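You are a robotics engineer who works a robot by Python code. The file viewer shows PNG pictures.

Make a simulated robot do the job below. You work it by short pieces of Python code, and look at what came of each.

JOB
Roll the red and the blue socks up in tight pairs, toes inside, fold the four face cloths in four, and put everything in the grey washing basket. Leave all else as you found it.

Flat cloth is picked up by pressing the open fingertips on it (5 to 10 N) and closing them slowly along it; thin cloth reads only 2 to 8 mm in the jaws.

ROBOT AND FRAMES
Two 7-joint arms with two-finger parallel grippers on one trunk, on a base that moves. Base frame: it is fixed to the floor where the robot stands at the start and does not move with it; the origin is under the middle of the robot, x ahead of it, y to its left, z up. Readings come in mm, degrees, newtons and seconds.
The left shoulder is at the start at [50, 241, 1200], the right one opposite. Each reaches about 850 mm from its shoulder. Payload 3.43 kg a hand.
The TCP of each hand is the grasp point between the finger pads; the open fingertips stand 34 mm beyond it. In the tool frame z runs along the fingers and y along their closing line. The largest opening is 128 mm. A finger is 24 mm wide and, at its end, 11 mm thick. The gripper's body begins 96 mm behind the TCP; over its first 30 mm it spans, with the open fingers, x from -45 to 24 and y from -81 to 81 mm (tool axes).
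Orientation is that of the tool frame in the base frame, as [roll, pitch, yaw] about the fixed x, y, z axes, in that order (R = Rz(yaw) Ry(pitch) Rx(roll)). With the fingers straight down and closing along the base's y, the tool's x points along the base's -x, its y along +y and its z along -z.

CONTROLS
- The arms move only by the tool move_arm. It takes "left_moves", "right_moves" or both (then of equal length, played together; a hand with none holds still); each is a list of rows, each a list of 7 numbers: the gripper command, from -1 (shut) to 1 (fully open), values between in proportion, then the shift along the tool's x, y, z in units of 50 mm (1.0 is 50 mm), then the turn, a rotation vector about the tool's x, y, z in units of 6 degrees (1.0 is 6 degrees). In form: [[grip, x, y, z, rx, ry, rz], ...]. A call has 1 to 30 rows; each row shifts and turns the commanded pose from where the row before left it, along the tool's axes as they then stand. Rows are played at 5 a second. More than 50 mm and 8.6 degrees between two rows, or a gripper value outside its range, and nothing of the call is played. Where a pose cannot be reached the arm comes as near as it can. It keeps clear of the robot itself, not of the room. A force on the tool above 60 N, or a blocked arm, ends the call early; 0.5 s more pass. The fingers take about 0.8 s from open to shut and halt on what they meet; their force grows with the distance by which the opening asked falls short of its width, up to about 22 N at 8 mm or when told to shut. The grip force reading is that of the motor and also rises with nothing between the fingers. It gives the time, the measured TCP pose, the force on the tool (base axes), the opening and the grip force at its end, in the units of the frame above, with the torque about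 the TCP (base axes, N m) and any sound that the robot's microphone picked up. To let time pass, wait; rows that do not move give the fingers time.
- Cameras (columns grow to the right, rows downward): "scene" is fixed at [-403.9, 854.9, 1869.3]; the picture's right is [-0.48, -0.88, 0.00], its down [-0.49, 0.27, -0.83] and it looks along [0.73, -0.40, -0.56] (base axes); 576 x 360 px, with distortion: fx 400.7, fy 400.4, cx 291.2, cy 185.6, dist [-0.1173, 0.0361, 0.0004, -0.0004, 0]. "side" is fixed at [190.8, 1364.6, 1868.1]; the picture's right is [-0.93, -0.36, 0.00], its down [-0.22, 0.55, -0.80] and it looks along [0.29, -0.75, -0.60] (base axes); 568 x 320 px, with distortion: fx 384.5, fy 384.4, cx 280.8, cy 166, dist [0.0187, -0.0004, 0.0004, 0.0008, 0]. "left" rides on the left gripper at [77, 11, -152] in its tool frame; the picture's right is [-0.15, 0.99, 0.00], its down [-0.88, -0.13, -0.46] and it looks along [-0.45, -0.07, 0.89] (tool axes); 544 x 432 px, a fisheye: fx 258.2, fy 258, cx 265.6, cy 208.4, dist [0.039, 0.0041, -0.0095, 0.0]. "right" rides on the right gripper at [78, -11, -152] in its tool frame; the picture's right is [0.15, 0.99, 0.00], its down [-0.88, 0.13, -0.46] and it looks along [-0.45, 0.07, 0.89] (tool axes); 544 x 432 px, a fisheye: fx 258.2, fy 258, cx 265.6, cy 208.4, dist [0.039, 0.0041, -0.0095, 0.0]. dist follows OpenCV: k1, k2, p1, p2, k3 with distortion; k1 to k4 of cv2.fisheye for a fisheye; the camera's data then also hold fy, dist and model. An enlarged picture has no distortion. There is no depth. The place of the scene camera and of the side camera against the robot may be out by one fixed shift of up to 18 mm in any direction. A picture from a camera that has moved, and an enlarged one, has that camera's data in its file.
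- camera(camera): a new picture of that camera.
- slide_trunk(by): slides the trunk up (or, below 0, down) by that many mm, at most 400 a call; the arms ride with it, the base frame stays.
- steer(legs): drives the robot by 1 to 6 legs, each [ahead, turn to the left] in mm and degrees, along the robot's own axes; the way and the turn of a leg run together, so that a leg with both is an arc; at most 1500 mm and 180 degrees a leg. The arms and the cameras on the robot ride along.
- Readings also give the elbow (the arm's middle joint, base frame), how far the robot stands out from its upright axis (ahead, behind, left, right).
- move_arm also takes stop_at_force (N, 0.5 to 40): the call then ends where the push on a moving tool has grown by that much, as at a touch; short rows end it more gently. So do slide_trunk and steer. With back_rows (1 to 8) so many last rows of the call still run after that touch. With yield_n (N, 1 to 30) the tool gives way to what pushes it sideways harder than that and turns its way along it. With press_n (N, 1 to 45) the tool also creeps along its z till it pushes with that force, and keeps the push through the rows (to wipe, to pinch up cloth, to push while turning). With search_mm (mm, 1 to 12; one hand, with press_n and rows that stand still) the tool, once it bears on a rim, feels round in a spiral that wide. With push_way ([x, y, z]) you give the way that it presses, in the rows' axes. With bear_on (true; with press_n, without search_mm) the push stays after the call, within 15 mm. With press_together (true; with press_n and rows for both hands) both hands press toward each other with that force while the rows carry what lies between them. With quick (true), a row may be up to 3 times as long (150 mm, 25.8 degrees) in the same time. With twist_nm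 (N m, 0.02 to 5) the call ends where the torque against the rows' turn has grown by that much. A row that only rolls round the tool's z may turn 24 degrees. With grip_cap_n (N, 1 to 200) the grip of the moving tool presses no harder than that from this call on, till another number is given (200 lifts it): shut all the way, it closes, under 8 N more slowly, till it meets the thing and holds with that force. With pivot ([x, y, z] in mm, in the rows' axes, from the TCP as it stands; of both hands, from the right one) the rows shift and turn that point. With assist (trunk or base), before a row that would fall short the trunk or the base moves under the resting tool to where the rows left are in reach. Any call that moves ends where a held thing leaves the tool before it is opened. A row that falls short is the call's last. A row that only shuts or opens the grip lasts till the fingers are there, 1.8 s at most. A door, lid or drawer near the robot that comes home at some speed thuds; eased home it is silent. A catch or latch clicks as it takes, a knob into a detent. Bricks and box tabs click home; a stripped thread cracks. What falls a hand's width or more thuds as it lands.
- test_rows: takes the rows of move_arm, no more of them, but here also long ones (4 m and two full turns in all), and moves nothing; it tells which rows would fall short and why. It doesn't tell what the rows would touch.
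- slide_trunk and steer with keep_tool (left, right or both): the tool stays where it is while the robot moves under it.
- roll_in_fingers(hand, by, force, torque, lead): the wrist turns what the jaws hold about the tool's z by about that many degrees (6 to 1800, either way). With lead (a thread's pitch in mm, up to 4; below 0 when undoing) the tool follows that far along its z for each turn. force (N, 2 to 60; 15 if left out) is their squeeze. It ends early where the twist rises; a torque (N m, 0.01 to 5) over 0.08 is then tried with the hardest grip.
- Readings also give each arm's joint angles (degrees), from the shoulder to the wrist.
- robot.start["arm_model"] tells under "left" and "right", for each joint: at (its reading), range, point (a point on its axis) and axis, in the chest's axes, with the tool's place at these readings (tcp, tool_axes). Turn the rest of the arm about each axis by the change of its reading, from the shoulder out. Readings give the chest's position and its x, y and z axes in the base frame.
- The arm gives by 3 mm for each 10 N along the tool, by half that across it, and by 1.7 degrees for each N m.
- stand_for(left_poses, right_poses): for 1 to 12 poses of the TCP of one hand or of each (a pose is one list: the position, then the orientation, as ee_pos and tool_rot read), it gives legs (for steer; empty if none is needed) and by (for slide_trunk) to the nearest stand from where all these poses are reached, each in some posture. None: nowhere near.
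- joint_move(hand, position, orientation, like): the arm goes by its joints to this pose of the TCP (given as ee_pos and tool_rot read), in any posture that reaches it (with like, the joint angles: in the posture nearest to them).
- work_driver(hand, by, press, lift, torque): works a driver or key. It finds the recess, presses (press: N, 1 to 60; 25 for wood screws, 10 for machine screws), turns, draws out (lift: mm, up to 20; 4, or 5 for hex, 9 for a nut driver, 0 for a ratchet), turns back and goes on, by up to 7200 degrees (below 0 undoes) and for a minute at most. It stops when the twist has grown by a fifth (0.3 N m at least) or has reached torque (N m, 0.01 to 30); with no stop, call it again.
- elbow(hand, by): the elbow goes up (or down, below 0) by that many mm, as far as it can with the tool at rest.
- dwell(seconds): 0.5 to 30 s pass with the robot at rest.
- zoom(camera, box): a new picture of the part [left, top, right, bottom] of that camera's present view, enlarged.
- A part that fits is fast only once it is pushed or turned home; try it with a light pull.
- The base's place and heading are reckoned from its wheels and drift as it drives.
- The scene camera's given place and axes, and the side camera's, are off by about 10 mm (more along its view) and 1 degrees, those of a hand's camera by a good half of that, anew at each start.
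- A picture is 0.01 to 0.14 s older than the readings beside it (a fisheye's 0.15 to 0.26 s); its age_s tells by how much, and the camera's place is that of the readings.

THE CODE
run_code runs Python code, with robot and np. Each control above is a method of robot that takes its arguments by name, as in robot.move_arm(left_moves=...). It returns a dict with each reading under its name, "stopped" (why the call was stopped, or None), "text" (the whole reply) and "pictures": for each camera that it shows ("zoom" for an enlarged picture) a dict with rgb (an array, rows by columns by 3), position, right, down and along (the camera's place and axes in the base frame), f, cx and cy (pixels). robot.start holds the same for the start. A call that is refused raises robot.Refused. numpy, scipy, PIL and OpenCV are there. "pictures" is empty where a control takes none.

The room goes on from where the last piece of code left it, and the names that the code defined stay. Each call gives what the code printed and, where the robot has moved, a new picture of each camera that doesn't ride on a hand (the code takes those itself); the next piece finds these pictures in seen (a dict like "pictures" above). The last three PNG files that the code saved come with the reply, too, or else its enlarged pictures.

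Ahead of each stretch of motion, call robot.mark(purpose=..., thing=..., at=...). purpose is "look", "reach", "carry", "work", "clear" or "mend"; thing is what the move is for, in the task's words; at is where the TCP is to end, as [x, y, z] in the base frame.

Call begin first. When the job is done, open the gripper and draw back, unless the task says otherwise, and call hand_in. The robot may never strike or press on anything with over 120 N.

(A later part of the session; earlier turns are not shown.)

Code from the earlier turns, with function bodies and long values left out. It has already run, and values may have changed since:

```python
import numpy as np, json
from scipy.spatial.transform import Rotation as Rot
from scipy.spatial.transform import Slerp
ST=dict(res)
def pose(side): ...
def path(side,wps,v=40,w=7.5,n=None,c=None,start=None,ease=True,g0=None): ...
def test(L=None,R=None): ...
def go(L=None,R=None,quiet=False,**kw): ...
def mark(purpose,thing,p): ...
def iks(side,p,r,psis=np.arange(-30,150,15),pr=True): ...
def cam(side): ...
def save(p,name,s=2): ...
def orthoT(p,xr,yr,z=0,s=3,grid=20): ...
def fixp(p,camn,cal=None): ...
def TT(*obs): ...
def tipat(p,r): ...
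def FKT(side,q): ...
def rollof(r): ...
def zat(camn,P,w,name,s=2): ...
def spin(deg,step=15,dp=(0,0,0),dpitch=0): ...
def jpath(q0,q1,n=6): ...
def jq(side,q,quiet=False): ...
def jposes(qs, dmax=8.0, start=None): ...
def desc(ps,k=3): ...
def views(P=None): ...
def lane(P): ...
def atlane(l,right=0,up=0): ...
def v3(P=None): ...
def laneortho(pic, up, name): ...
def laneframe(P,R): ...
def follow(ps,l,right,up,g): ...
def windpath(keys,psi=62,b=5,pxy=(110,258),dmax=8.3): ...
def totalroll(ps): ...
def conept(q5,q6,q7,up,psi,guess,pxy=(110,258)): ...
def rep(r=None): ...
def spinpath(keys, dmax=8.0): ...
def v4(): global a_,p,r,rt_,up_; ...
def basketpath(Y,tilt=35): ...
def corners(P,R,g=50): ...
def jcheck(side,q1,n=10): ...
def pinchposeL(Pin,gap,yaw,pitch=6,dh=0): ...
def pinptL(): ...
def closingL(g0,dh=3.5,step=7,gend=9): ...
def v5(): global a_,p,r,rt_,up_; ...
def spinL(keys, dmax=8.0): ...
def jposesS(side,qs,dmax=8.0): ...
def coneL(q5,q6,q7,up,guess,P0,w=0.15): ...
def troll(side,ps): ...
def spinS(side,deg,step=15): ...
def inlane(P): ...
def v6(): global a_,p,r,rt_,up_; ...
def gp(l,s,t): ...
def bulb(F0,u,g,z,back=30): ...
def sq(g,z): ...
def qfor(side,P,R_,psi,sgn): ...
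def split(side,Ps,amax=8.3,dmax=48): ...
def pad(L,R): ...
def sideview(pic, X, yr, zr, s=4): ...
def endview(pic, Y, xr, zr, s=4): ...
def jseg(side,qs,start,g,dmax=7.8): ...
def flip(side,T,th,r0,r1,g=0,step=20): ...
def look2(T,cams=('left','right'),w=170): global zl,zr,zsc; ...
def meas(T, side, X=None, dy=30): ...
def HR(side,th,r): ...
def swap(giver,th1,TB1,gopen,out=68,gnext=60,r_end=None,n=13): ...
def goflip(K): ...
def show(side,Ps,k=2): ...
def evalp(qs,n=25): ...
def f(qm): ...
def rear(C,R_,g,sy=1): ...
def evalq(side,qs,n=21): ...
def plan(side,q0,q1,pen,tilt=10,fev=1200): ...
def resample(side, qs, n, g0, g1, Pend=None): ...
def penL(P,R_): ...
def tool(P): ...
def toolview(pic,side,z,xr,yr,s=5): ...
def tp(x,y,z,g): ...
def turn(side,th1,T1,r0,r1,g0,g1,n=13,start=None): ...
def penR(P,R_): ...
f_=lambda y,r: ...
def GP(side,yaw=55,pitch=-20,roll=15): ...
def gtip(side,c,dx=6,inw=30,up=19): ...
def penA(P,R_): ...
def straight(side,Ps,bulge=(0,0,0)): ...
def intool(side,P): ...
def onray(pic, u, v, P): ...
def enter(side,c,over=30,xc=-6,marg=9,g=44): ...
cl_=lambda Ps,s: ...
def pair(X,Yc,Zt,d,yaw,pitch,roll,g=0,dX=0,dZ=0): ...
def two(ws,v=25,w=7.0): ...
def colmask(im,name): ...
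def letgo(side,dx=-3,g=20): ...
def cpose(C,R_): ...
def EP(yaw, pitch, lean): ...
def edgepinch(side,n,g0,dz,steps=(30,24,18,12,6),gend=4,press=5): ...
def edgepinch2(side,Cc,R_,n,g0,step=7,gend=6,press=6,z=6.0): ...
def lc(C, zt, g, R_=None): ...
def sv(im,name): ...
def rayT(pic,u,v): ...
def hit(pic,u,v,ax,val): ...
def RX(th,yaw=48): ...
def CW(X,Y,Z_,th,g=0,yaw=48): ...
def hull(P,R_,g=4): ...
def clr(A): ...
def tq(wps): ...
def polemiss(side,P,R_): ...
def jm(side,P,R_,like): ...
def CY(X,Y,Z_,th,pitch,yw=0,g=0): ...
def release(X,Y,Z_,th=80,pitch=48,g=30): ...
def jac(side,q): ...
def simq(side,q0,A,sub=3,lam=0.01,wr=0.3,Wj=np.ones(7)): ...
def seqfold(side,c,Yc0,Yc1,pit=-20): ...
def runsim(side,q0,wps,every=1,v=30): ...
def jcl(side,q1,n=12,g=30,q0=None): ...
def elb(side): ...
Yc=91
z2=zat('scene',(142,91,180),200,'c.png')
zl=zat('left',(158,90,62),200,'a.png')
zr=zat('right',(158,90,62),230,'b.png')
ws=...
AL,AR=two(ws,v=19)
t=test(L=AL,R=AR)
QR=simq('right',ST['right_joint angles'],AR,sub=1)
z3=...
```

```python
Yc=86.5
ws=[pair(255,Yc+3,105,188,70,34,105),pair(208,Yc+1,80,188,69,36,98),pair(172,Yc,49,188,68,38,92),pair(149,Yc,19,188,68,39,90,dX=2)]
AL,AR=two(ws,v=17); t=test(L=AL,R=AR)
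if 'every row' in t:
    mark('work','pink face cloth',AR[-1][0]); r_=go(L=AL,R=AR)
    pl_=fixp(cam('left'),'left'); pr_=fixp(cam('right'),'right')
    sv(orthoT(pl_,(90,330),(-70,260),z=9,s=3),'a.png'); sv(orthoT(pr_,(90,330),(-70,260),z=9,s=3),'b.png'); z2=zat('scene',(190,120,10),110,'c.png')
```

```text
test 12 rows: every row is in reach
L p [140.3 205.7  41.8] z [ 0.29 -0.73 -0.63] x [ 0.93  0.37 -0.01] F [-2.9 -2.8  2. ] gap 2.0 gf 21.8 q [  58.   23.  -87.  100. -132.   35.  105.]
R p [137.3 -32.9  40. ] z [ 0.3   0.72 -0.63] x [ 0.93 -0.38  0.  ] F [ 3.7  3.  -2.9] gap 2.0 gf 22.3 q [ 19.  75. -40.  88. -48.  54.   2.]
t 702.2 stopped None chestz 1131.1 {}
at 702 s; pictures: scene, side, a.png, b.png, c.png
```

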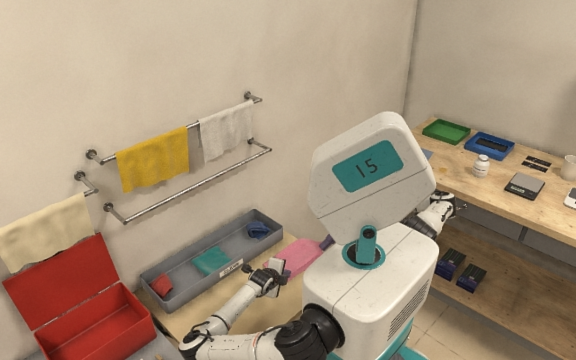

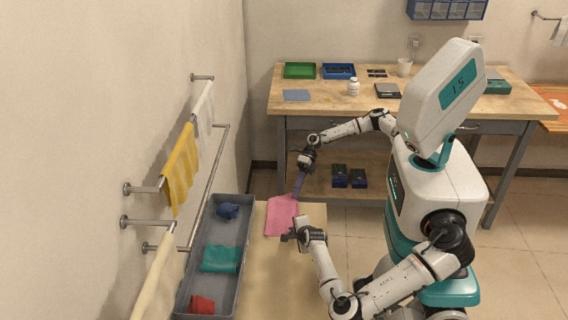

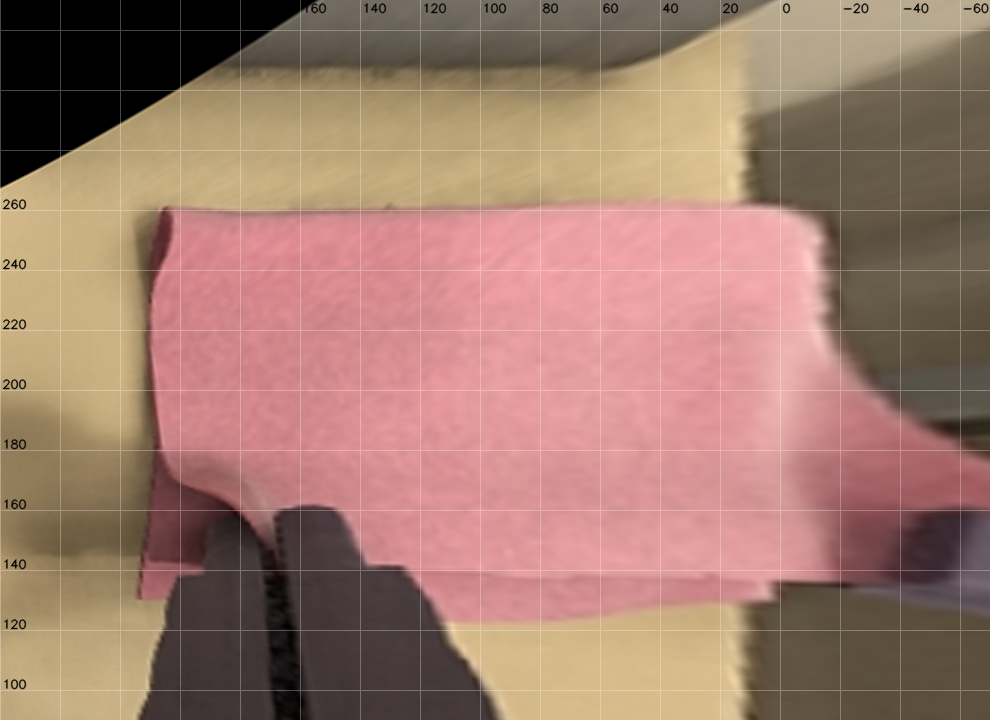

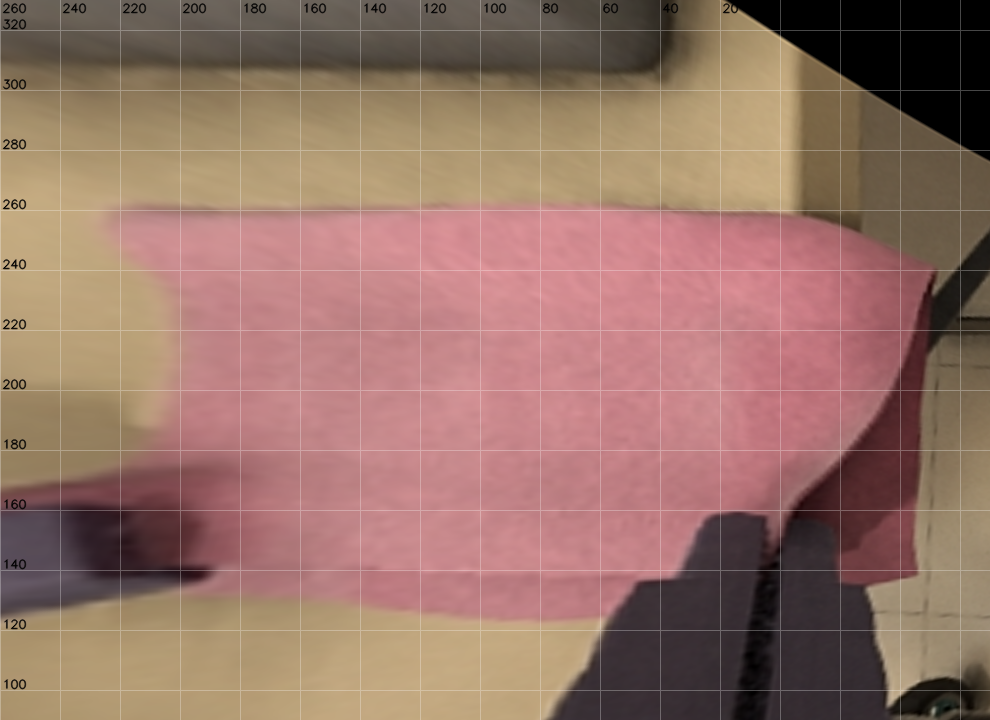

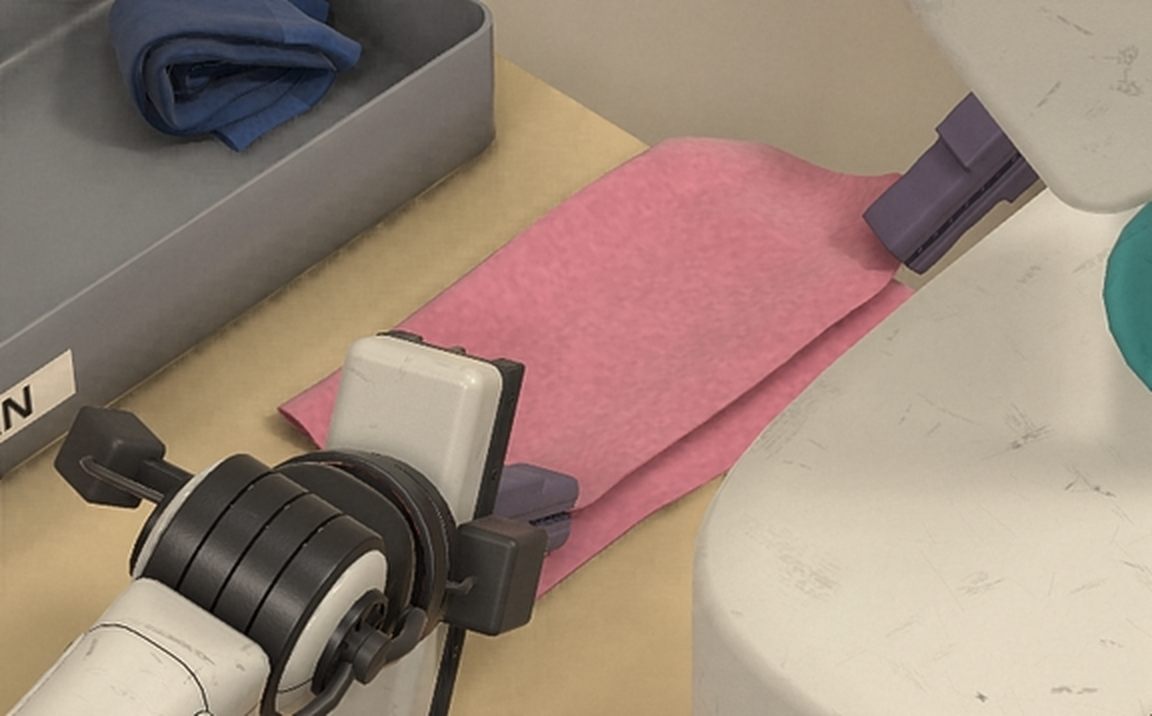

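```python
z2=zat('scene',(430,560,480),200,'a.png'); z3=zat('side',(430,560,480),200,'b.png'); pr_=fixp(cam('right'),'right'); save(pr_,'c.png')
```

```text
at 702 s; pictures: a.png, b.png, c.png
```

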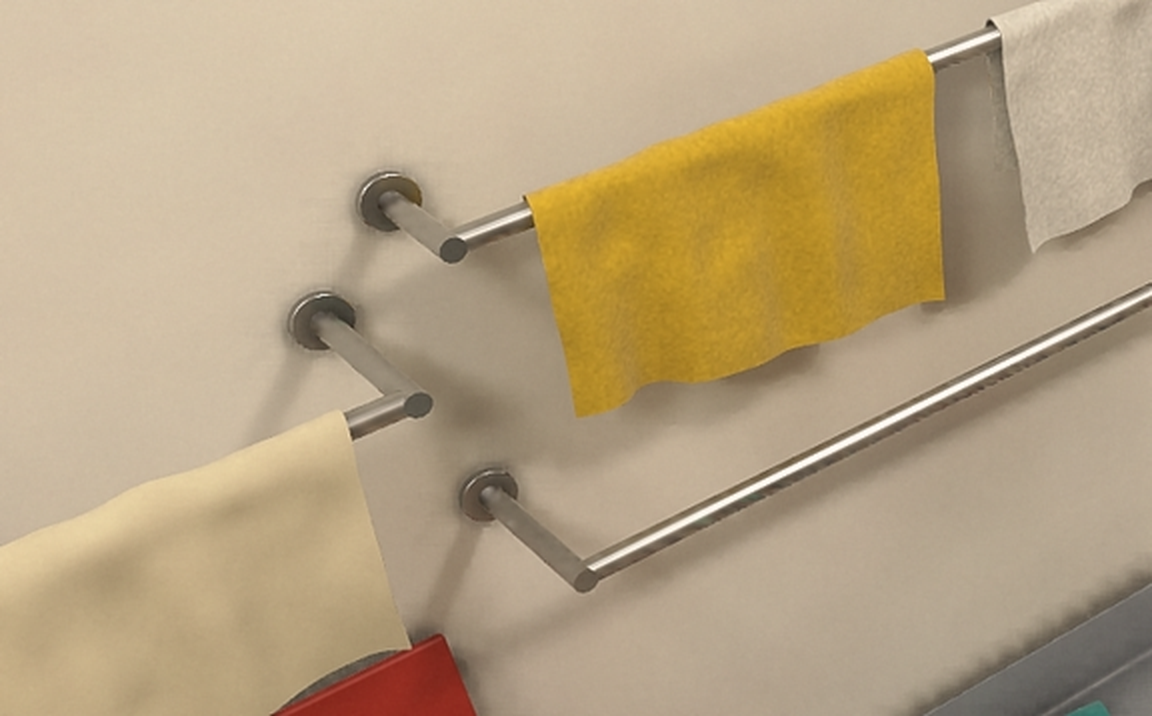

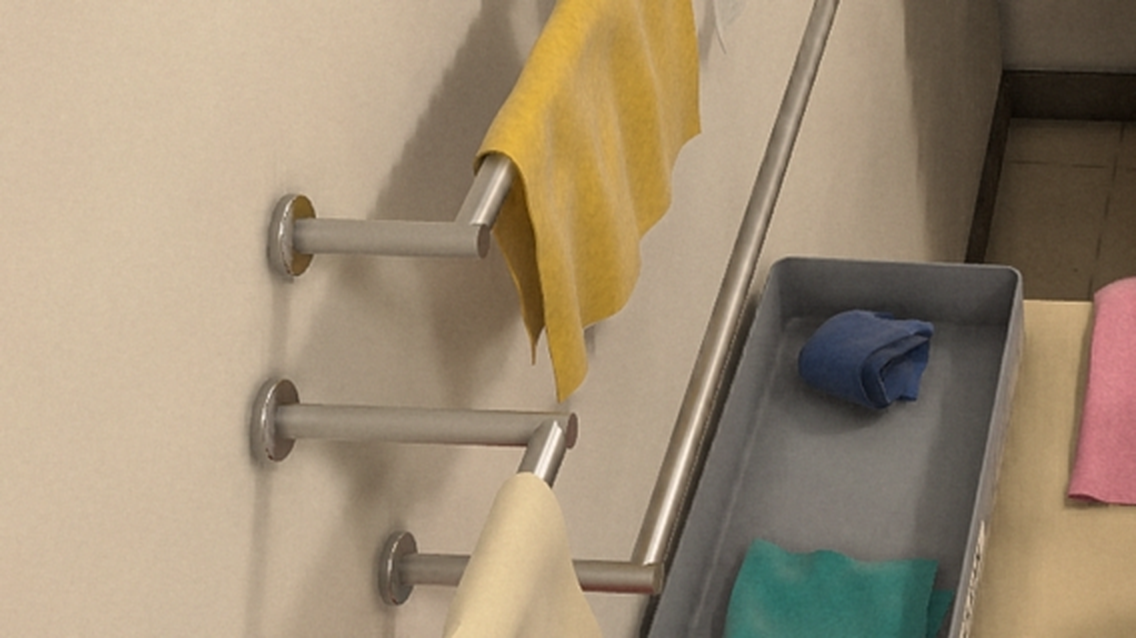

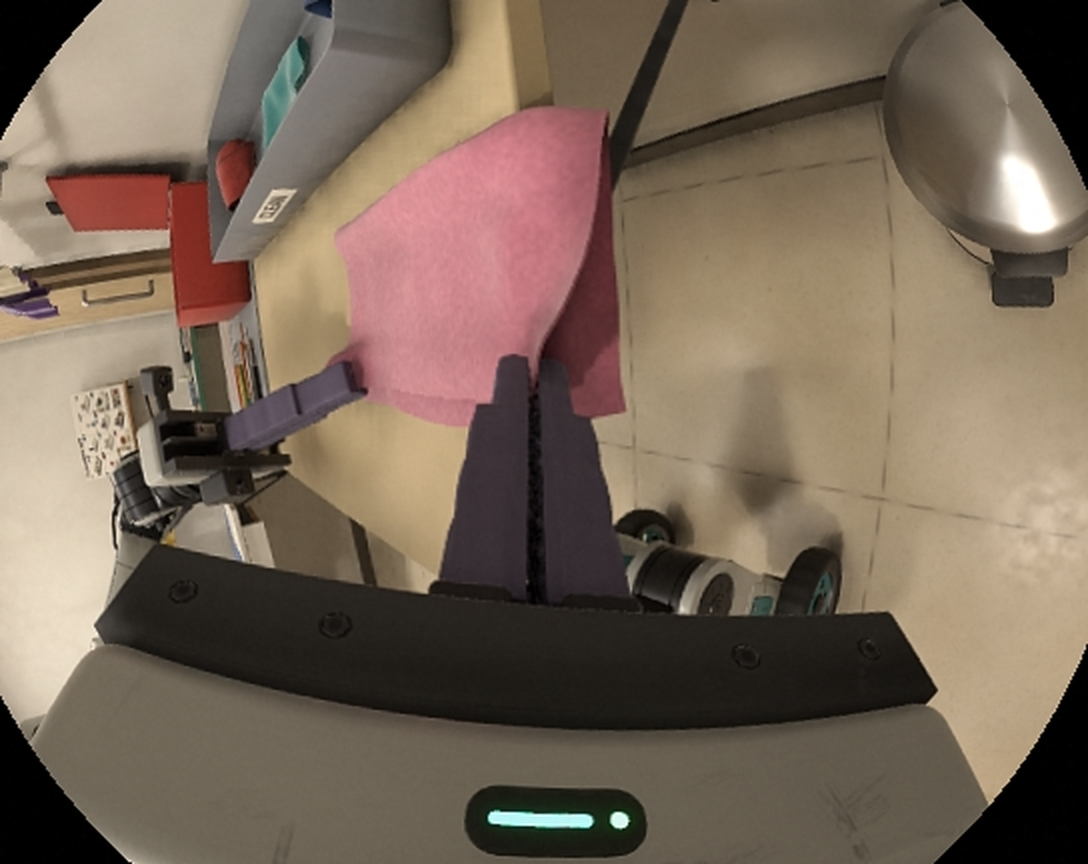

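```python
print('yFL',TT((z2,577,417),(z3,562,400)),'yFR',TT((z2,944,299),(z3,700,132)),'nb rail end',TT((z2,418,404),(z3,572,430)),'upper end',TT((z2,453,250),(z3,484,240)),'lower end',TT((z2,585,580),(z3,658,578)))
AL=letgo('left',dx=-4)[:9]; AR=letgo('right',dx=-7)[:9]
mark('clear','pink face cloth',AR[-1][0]); r_=go(L=AL,R=AR)
pl_=fixp(cam('left'),'left'); pr_=fixp(cam('right'),'right')
sv(orthoT(pl_,(90,330),(-70,260),z=7,s=3),'a.png'); save(pr_,'b.png'); z2=zat('scene',(190,120,10),110,'c.png')
```

```text
yFL (array([430.9, 580.8, 453.8]), [0.1, 0.1]) yFR (array([428. , 352.4, 423.7]), [0.2, 0.2]) nb rail end (array([390.9, 664.5, 524.1]), [0.2, 0.2]) upper end (array([431.5, 613.8, 573.8]), [0.2, 0.2]) lower end (array([390.2, 616.3, 382.9]), [0.6, 0.6])
L p [120.1 247.1  64.1] z [ 0.29 -0.72 -0.63] x [ 0.93  0.38 -0.  ] F [-1.5  0.8  0.8] gap 20.1 gf 0.2 q [  59.   32.  -86.  111. -132.   38.  107.]
R p [113.8 -74.2  63.4] z [ 0.29  0.72 -0.63] x [ 0.93 -0.38  0.01] F [ 3.9 -0.3 -2.1] gap 20.1 gf 0.0 q [ 14.  84. -38.  87. -38.  57.  -6.]
t 704.5 stopped None chestz 1131.5 {}
at 705 s; pictures: scene, side, a.png, b.png, c.png
```

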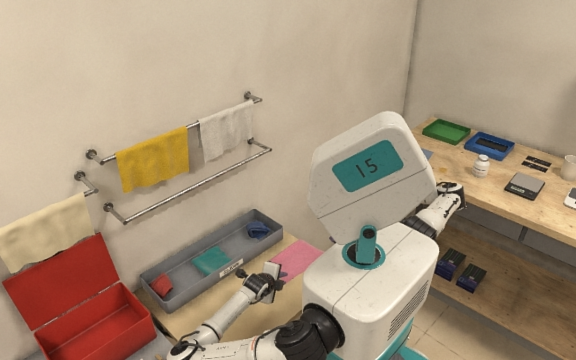

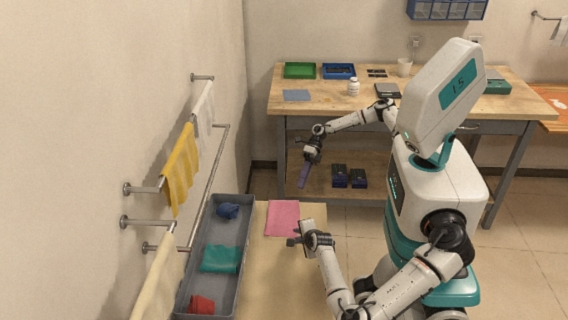

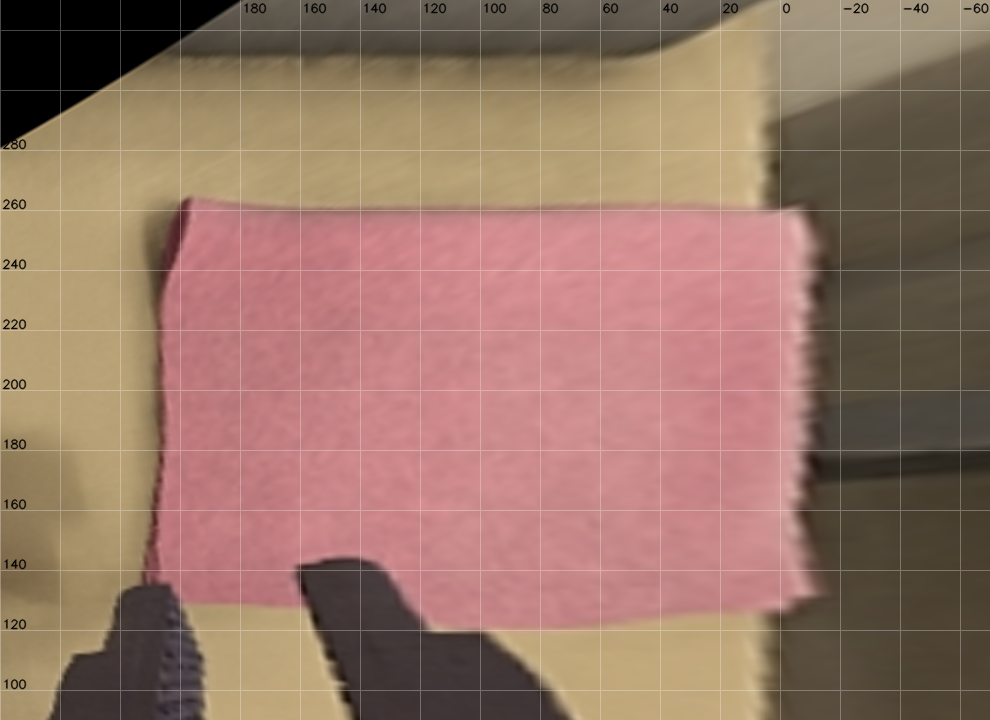

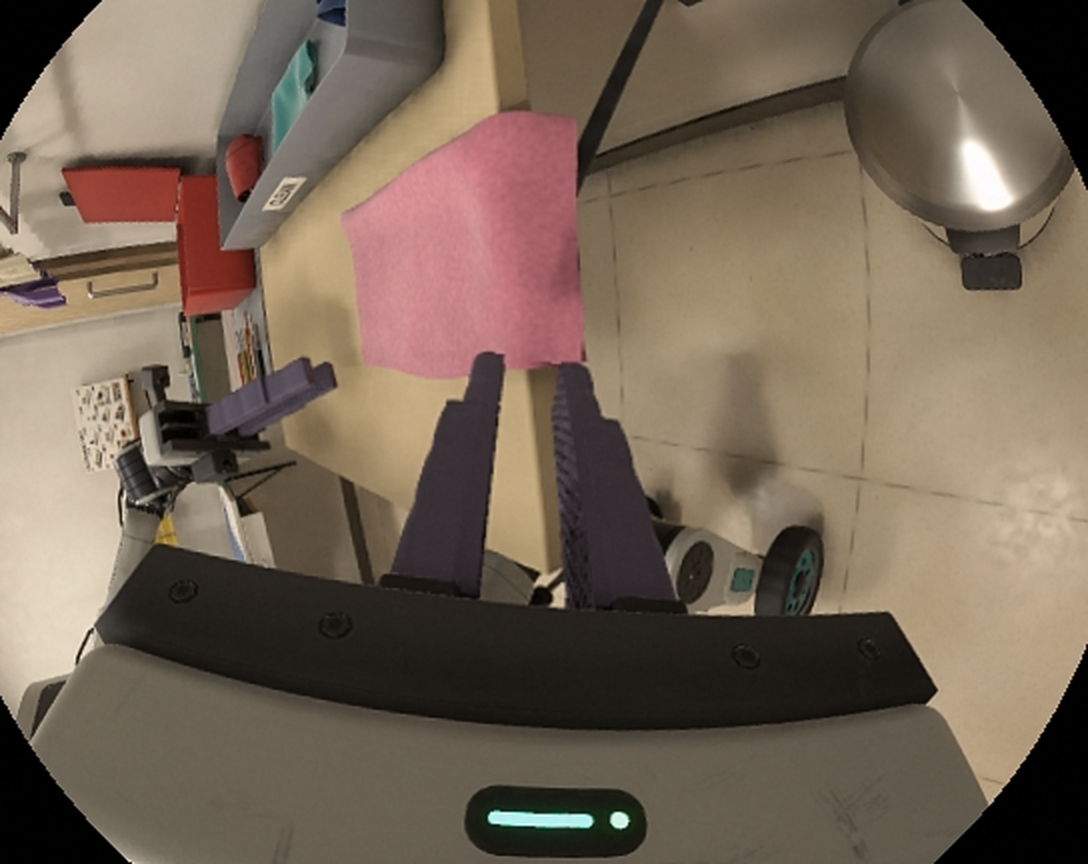

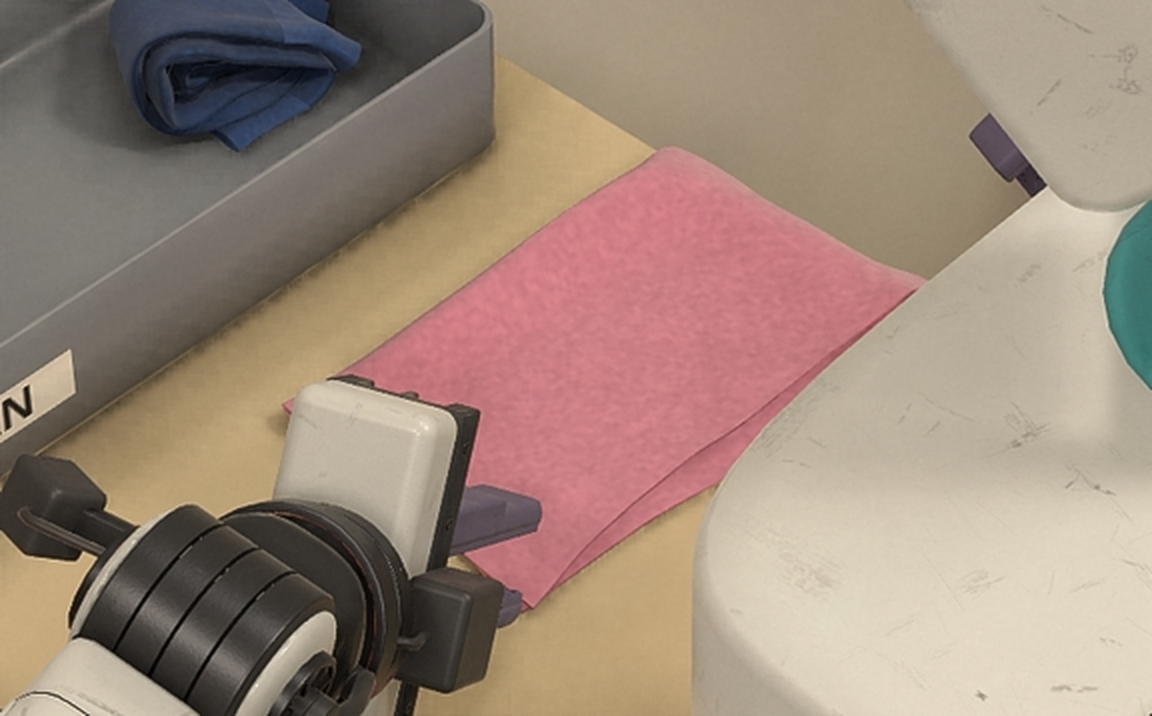

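```python
def stand(side,c,R_,x=1,y=9,z=42):
    s=-1 if side=='left' else 1
    return tipat(np.array(c,float)-R_@np.array([x,s*y,z]),R_)
cLy,cRy=np.array([431,580,454.]),np.array([426,353,425.])
RLy=GP('left',35,-14,10); SLy=stand('left',cLy,RLy)
pL,rL=pose('left'); sl=Slerp([0,1],Rot.from_matrix([rL,RLy]))
wl=[(tipat([150,300,110],sl(.12).as_matrix()),sl(.12).as_matrix(),24),(tipat([255,480,300],sl(.6).as_matrix()),sl(.6).as_matrix(),30),(tipat([340,585,428],sl(.93).as_matrix()),sl(.93).as_matrix(),36),(SLy,RLy,36)]
AL=path('left',wl,v=40,w=7.5); print(len(AL)); QL=simq('left',ST['left_joint angles'],AL,sub=1); print(QL[::4].round(),QL[-1].round(),FKT('left',QL[-1])[2][3].round()); print(clr(AL)[0])
iks('left',SLy,RLy,[0,15,30,45,60,75])
wr=[lc((172,-36),-30,52)]
AR=path('right',wr,v=20,w=6); print(len(AR)); QR=simq('right',ST['right_joint angles'],AR,sub=1); print(QR[-1].round(),QR[:,1].max()); show('right',AR,1)
```

```text
17
[[  60.   35.  -85.  114. -133.   38.  107.]
 [  67.   56.  -81.  129. -136.   36.  100.]
 [  73.   72.  -78.  128. -137.   22.   86.]
 [  90.   78.  -90.  114. -129.    0.   63.]
 [  93.   64.  -93.   85. -134.  -21.   57.]] [  93.   64.  -93.   85. -134.  -21.   57.] [-111.  830.  382.]
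[277, 266, 253, 243, 236, 231, 227, 207, 180, 155, 124, 94, 71, 55, 37, 31, 27]
left [365.3  614.97 436.17]
    0 [ 45.  21.  11.  85.  82. -53. 144.] elb [-44. 675. 189.] m 28
    0 [ 45.  21.  11.  85. -98.  53. -36.] elb [-44. 675. 189.] m 44
    15 [ 44.  31.   0.  85.  93. -43. 144.] elb [-63. 720. 201.] m 28
    15 [ 44.  31.   0.  85. -87.  43. -36.] elb [-63. 720. 201.] m 54
    30 [ 46.  41. -12.  85. 106. -33. 142.] elb [-80. 759. 225.] m 30
    30 [ 46.  41. -12.  85. -74.  33. -38.] elb [-80. 759. 225.] m 59
    45 [ 50.  51. -26.  85. 125. -23. 132.] elb [-94. 792. 260.] m 39
    45 [ 50.  51. -26.  85. -55.  23. -48.] elb [-94. 792. 260.] m 59
    60 [ 60.  59. -46.  85. 159. -17. 109.] elb [-105.  815.  302.] m 5
    60 [ 60.  59. -46.  85. -21.  17. -71.] elb [-105.  815.  302.] m 59
    75 [  78.   64.  -73.   85. -157.  -17.   73.] elb [-110.  828.  350.] m 7
    75 [  78.   64.  -73.   85.   23.   17. -107.] elb [-110.  828.  350.] m 59
9
[  5.  53. -30.  55.  -6.  69. -40.] 82.87567934830754
[128. -49.  39.] z [ 0.32  0.73 -0.6 ] x [ 0.92 -0.4   0.01] minZ 10.0 maxX 172.0 maxY -24.0
[135. -47.  33.] z [ 0.38  0.76 -0.53] x [ 0.9  -0.43  0.02] minZ 2.0 maxX 168.0 maxY -25.0
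[142. -46.  27.] z [ 0.43  0.78 -0.45] x [ 0.88 -0.47  0.03] minZ -6.0 maxX 163.0 maxY -26.0
[150. -45.  21.] z [ 0.49  0.79 -0.38] x [ 0.86 -0.51  0.03] minZ -13.0 maxX 166.0 maxY -27.0
[157. -44.  15.] z [ 0.53  0.79 -0.29] x [ 0.83 -0.55  0.03] minZ -19.0 maxX 172.0 maxY -28.0
[164. -44.  10.] z [ 0.58  0.79 -0.21] x [ 0.81 -0.59  0.03] minZ -37.0 maxX 177.0 maxY -30.0
[171. -44.   4.] z [ 0.62  0.78 -0.13] x [ 0.78 -0.62  0.02] minZ -54.0 maxX 183.0 maxY -32.0
[178. -44.  -1.] z [ 0.65  0.76 -0.04] x [ 0.76 -0.65  0.01] minZ -71.0 maxX 187.0 maxY -35.0
[181. -44.  -4.] z [0.67 0.74 0.  ] x [ 0.74 -0.67  0.  ] minZ -79.0 maxX 190.0 maxY -36.0
at 705 s; pictures: none, as the robot has not moved
```

```python
qLy=qfor('left',SLy,RLy,8,1); print(qLy.round()); jcl('left',qLy,g=20)
q0=np.array(ST['left_joint angles'],float)
print(clr([FKT('left',q0+(qLy-q0)*t)[:2]+(20,) for t in np.linspace(0,1,21)])[0])
```

```text
[ 45.  27.   5.  85. -92.  48. -35.]
0.0 [130. 222.  43.] z [ 0.29 -0.72 -0.63] x [ 0.93  0.38 -0.01] minZ 27.0 minZ X>305 None maxX above 240 107.0 wrist [ 51. 416. 214.]
0.08 [169. 222.  82.] z [ 0.35 -0.74 -0.58] x [0.93 0.35 0.12] minZ 64.0 minZ X>305 None maxX above 240 193.0 wrist [ 75. 422. 238.]
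0.17 [206. 228. 123.] z [ 0.4  -0.76 -0.52] x [0.92 0.32 0.24] minZ 103.0 minZ X>305 None maxX above 240 230.0 wrist [ 98. 432. 263.]
0.25 [241. 240. 164.] z [ 0.45 -0.77 -0.45] x [0.88 0.31 0.36] minZ 143.0 minZ X>305 None maxX above 240 257.0 wrist [119. 447. 287.]
0.33 [273. 258. 205.] z [ 0.5  -0.78 -0.39] x [0.83 0.3  0.47] minZ 181.0 minZ X>305 None maxX above 240 279.0 wrist [138. 467. 309.]
0.42 [302. 283. 245.] z [ 0.55 -0.78 -0.32] x [0.76 0.3  0.58] minZ 213.0 minZ X>305 236.0 maxX above 240 307.0 wrist [154. 492. 330.]
0.5 [327. 313. 283.] z [ 0.59 -0.77 -0.24] x [0.67 0.3  0.68] minZ 243.0 minZ X>305 260.0 maxX above 240 345.0 wrist [168. 521. 349.]
0.58 [349. 349. 319.] z [ 0.63 -0.76 -0.17] x [0.57 0.31 0.76] minZ 273.0 minZ X>305 297.0 maxX above 240 367.0 wrist [178. 553. 364.]
0.67 [367. 390. 352.] z [ 0.67 -0.74 -0.09] x [0.45 0.32 0.83] minZ 300.0 minZ X>305 300.0 maxX above 240 385.0 wrist [185. 589. 375.]
0.75 [380. 436. 381.] z [ 0.71 -0.71 -0.01] x [0.33 0.32 0.89] minZ 325.0 minZ X>305 325.0 maxX above 240 397.0 wrist [189. 627. 383.]
0.83 [389. 486. 407.] z [ 0.74 -0.67  0.08] x [0.19 0.32 0.93] minZ 338.0 minZ X>305 343.0 maxX above 240 405.0 wrist [189. 666. 386.]
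0.92 [393. 540. 428.] z [ 0.77 -0.62  0.16] x [0.05 0.31 0.95] minZ 348.0 minZ X>305 357.0 maxX above 240 407.0 wrist [185. 706. 385.]
1.0 [392. 596. 444.] z [ 0.79 -0.56  0.24] x [-0.1   0.28  0.96] minZ 352.0 minZ X>305 367.0 maxX above 240 406.0 wrist [178. 746. 379.]
[284, 257, 231, 207, 182, 159, 140, 125, 110, 91, 79, 72, 51, 33, 16, -3, 2, 1, 13, 21, 30]
at 705 s; pictures: none, as the robot has not moved
```

```python
WL=tipat([295,612,428],RLy); qLw=qfor('left',WL,RLy,12,1); print(qLw.round()); jcl('left',qLw,g=20,n=8)
c_=clr([FKT('left',q0+(qLw-q0)*t)[:2]+(20,) for t in np.linspace(0,1,21)])[0]; print(c_)
if min(c_)>50:
    mark('reach','pink face cloth',AR[-1][0]); r_=go(R=AR,quiet=True)
    mark('reach','yellow face cloth',WL); r_=jm('left',WL,RLy,qLw); rep(r_)
    z4=zat('right',(192,-15,-8),200,'b.png'); sv(endview(z4,-15,(110,280),(-50,40),s=6),'c.png'); z3=zat('side',(190,60,0),110,'a.png')
```

```text
[ 26.  33.  15. 106. -89.  48. -27.]
0.0 [130. 222.  43.] z [ 0.29 -0.72 -0.63] x [ 0.93  0.38 -0.01] minZ 27.0 minZ X>305 None maxX above 240 107.0 wrist [ 51. 416. 214.]
0.12 [168. 220. 104.] z [ 0.35 -0.77 -0.53] x [0.94 0.33 0.13] minZ 85.0 minZ X>305 None maxX above 240 201.0 wrist [ 74. 428. 248.]
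0.25 [206. 234. 165.] z [ 0.41 -0.81 -0.43] x [0.91 0.31 0.28] minZ 144.0 minZ X>305 None maxX above 240 225.0 wrist [ 96. 452. 280.]
0.38 [241. 266. 223.] z [ 0.47 -0.82 -0.32] x [0.84 0.32 0.44] minZ 187.0 minZ X>305 None maxX above 240 253.0 wrist [113. 488. 308.]
0.5 [271. 313. 276.] z [ 0.54 -0.81 -0.2 ] x [0.73 0.34 0.6 ] minZ 226.0 minZ X>305 None maxX above 240 289.0 wrist [124. 533. 330.]
0.62 [294. 374. 324.] z [ 0.62 -0.78 -0.09] x [0.57 0.37 0.74] minZ 264.0 minZ X>305 319.0 maxX above 240 312.0 wrist [128. 585. 347.]
0.75 [307. 446. 365.] z [ 0.68 -0.73  0.03] x [0.37 0.38 0.85] minZ 297.0 minZ X>305 343.0 maxX above 240 325.0 wrist [123. 643. 358.]
0.88 [308. 527. 400.] z [ 0.75 -0.65  0.14] x [0.14 0.36 0.92] minZ 318.0 minZ X>305 378.0 maxX above 240 324.0 wrist [107. 703. 362.]
1.0 [295. 612. 428.] z [ 0.79 -0.56  0.24] x [-0.1   0.28  0.96] minZ 336.0 minZ X>305 413.0 maxX above 240 309.0 wrist [ 80. 762. 363.]
[284, 263, 242, 223, 203, 185, 170, 158, 151, 137, 127, 121, 107, 89, 74, 64, 60, 62, 67, 72, 82]
L p [267.6 630.7 420. ] z [ 0.8  -0.56  0.24] x [-0.09  0.28  0.96] F [-5.3  1.9  2.3] gap 20.1 gf 0.1 q [ -33.  107.   20.  106. -103.  -33.   33.]
R p [158.4 -69.   -3.9] z [ 0.67  0.74 -0.  ] x [ 0.74 -0.67  0.  ] F [ 4.8 -0.9 -4.4] gap 52.7 gf 0.1 q [  6.  53. -31.  55.  -5.  68. -41.]
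t 710.6 stopped None chestz 1130.9 {}
at 711 s; pictures: scene, side, b.png, c.png, a.png
```

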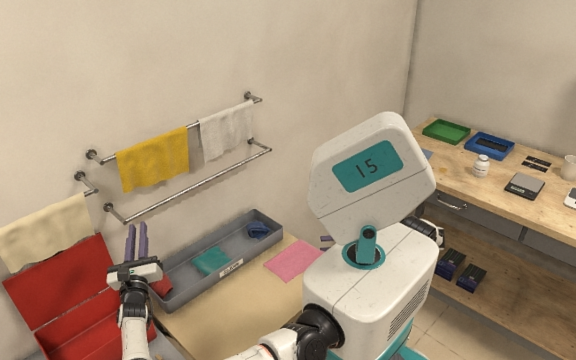

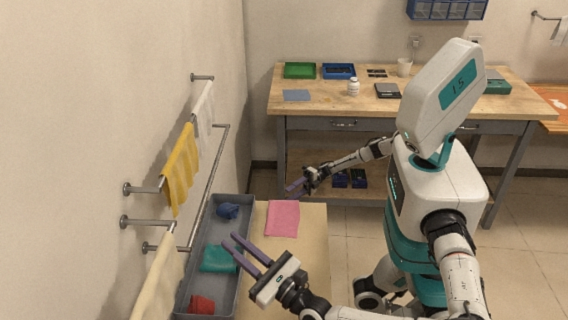

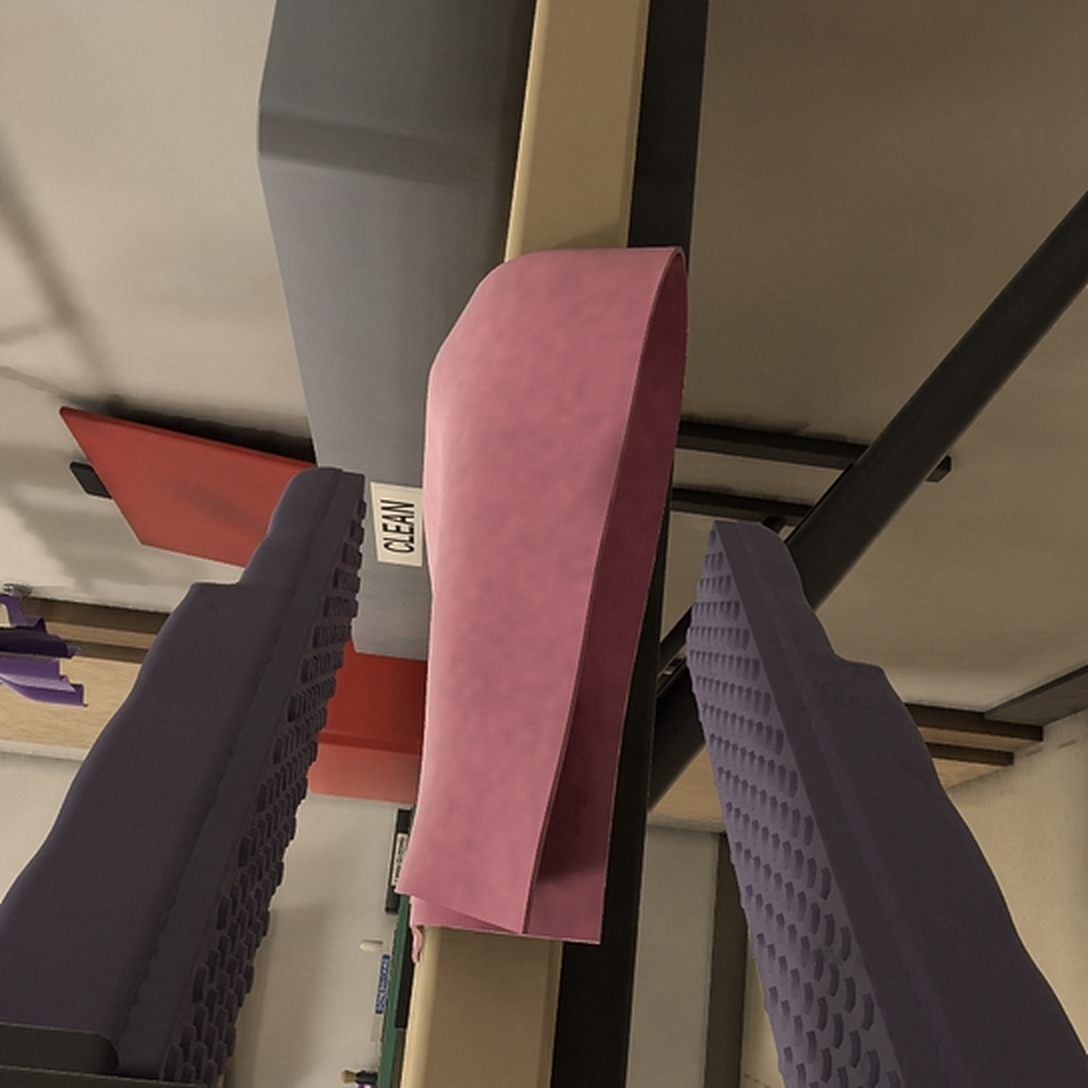

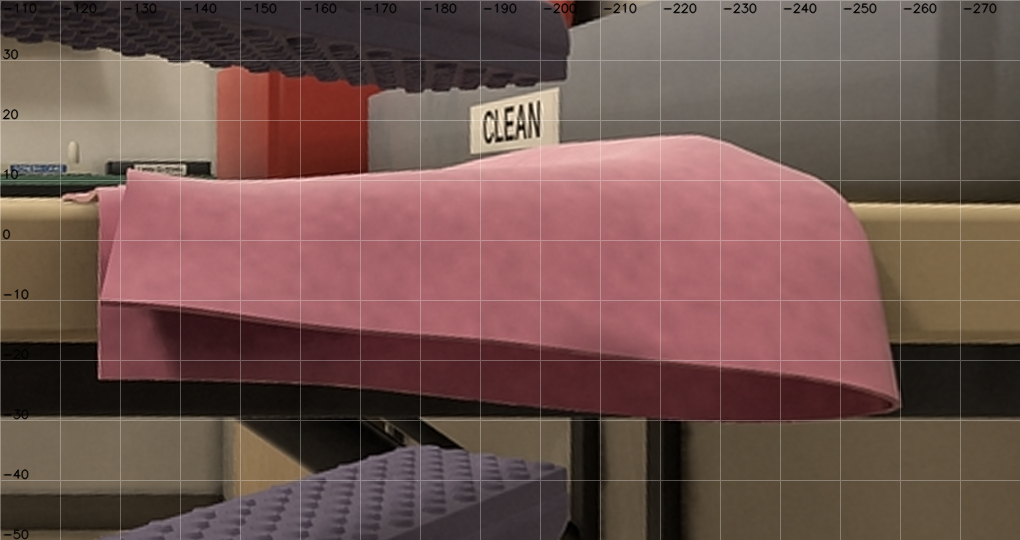

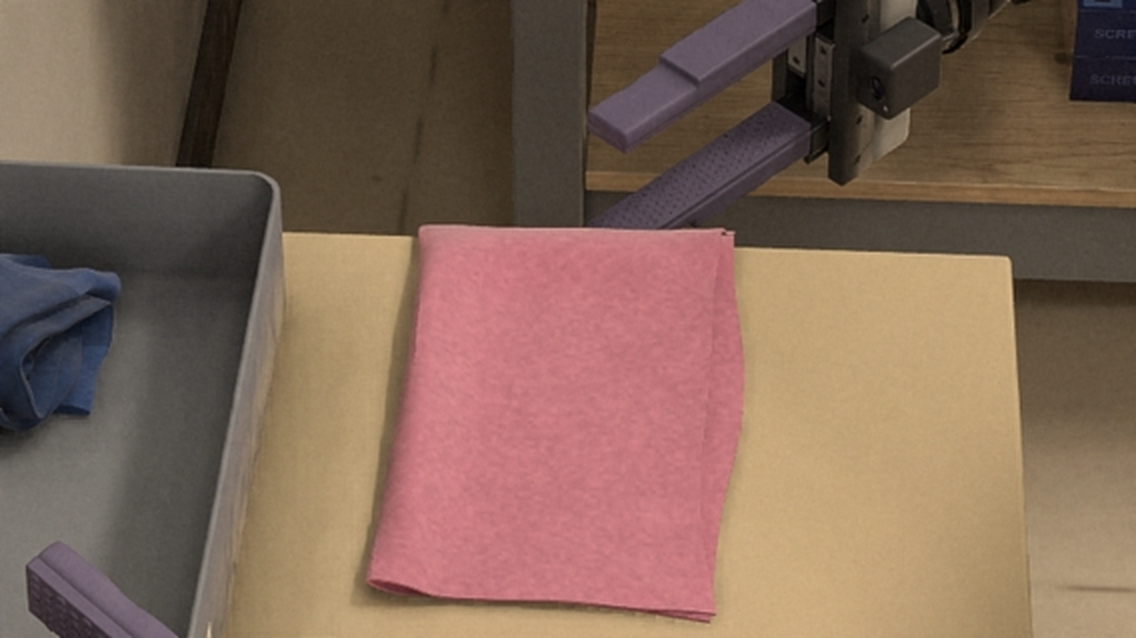

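```python
print(r_['text'][-700:])
print('far',TT((pr_,577,120),(z4,680,249)),'near low',TT((pr_,586,360),(z4,601,942)))
print('table lower edge',[hit(z4,u,v,1,0) for u,v in ((558,1000),(628,230))],'bracket lower edge',[hit(z4,635,1000,1,y) for y in (0,10,20)])
print('mid low',[hit(z4,655,540,1,y) for y in (-5,-10,-15)],'mid top',[hit(z4,603,540,1,y) for y in (-15,-20,-25)])
```

```text
-0.36, 0.23, 1.18]
left_finger_gap: 20.1
left_gripper_force: 0.1
left_joint angles: [-32.6, 107.1, 19.9, 106.3, -102.7, -33.3, 32.8]
left_elbow: [-3.0, 898.0, 1203.0]
right_ee_pos: [613.9, 128.7, 751.1]
right_tool_rot: [-90.1, 0.0, -24.4]
right_ft_force: [4.8, 0.6, -4.4]
right_torque: [0.77, 0.05, 0.51]
right_finger_gap: 52.7
right_gripper_force: 0.1
right_joint angles: [5.6, 53.4, -31.1, 55.3, -4.6, 68.3, -40.9]
right_elbow: [282.0, -81.0, 940.0]
trunk travel left (down, up): [-303.0, 99.0]
robot x, y, heading: [49.0, 351.6, 18.2]
stands out: [620.0, 280.0, 600.0, 620.0]
chest position: [50.4, 352.2, 1130.9]
chest axes: [[0.9504, 0.3111, 0.0001], [-0.3111, 0.9504, 0.0], [-0.0001, 0.0, 1.0]]
far (array([251.5, -26.2, -25.7]), [0.6, 0.6]) near low (array([126.9, -16. , -23.3]), [0.4, 0.4])
table lower edge [array([116.4,   0. , -18.8]), array([272.1,   0. , -18.9])] bracket lower edge [array([117.8,   0. , -32.6]), array([117.7,  10. , -34.3]), array([117.7,  20. , -36.1])]
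mid low [array([202.6,  -5. , -28.9]), array([200.8, -10. , -28. ]), array([198.9, -15. , -27.2])] mid top [array([197.6, -15. , -17.7]), array([195.8, -20. , -17.1]), array([194. , -25. , -16.5])]
at 711 s; pictures: none, as the robot has not moved
```

```python
mark('reach','pink face cloth',lc((191,-16),8,18)[0])
A=path('right',[lc((181,-19),-33,56),lc((190,-4),-32,56),lc((191,-3.6),-21,47),lc((191,-9),-6,33),lc((191,-15),7,21)],v=11)
r_=go(R=A)
z4=zat('right',(194,-30,10),190,'b.png')
z2=zat('scene',(194,5,10),70,'c.png'); z3=zat('side',(194,-10,10),70,'a.png')
```

```text
L p [267.7 631.  419.7] z [ 0.8  -0.56  0.24] x [-0.09  0.28  0.96] F [-5.3  1.8  2.3] gap 20.1 gf 0.0 q [ -33.  107.   20.  106. -103.  -33.   33.]
R p [177.6 -48.4  17.6] z [ 0.67  0.75 -0.  ] x [ 0.75 -0.67  0.  ] F [ 4.3 -1.6 -4.2] gap 20.7 gf 0.1 q [  6.  55. -31.  62.  -5.  63. -39.]
t 712.4 stopped None chestz 1130.9 {}
at 712 s; pictures: scene, side, b.png, c.png, a.png
```

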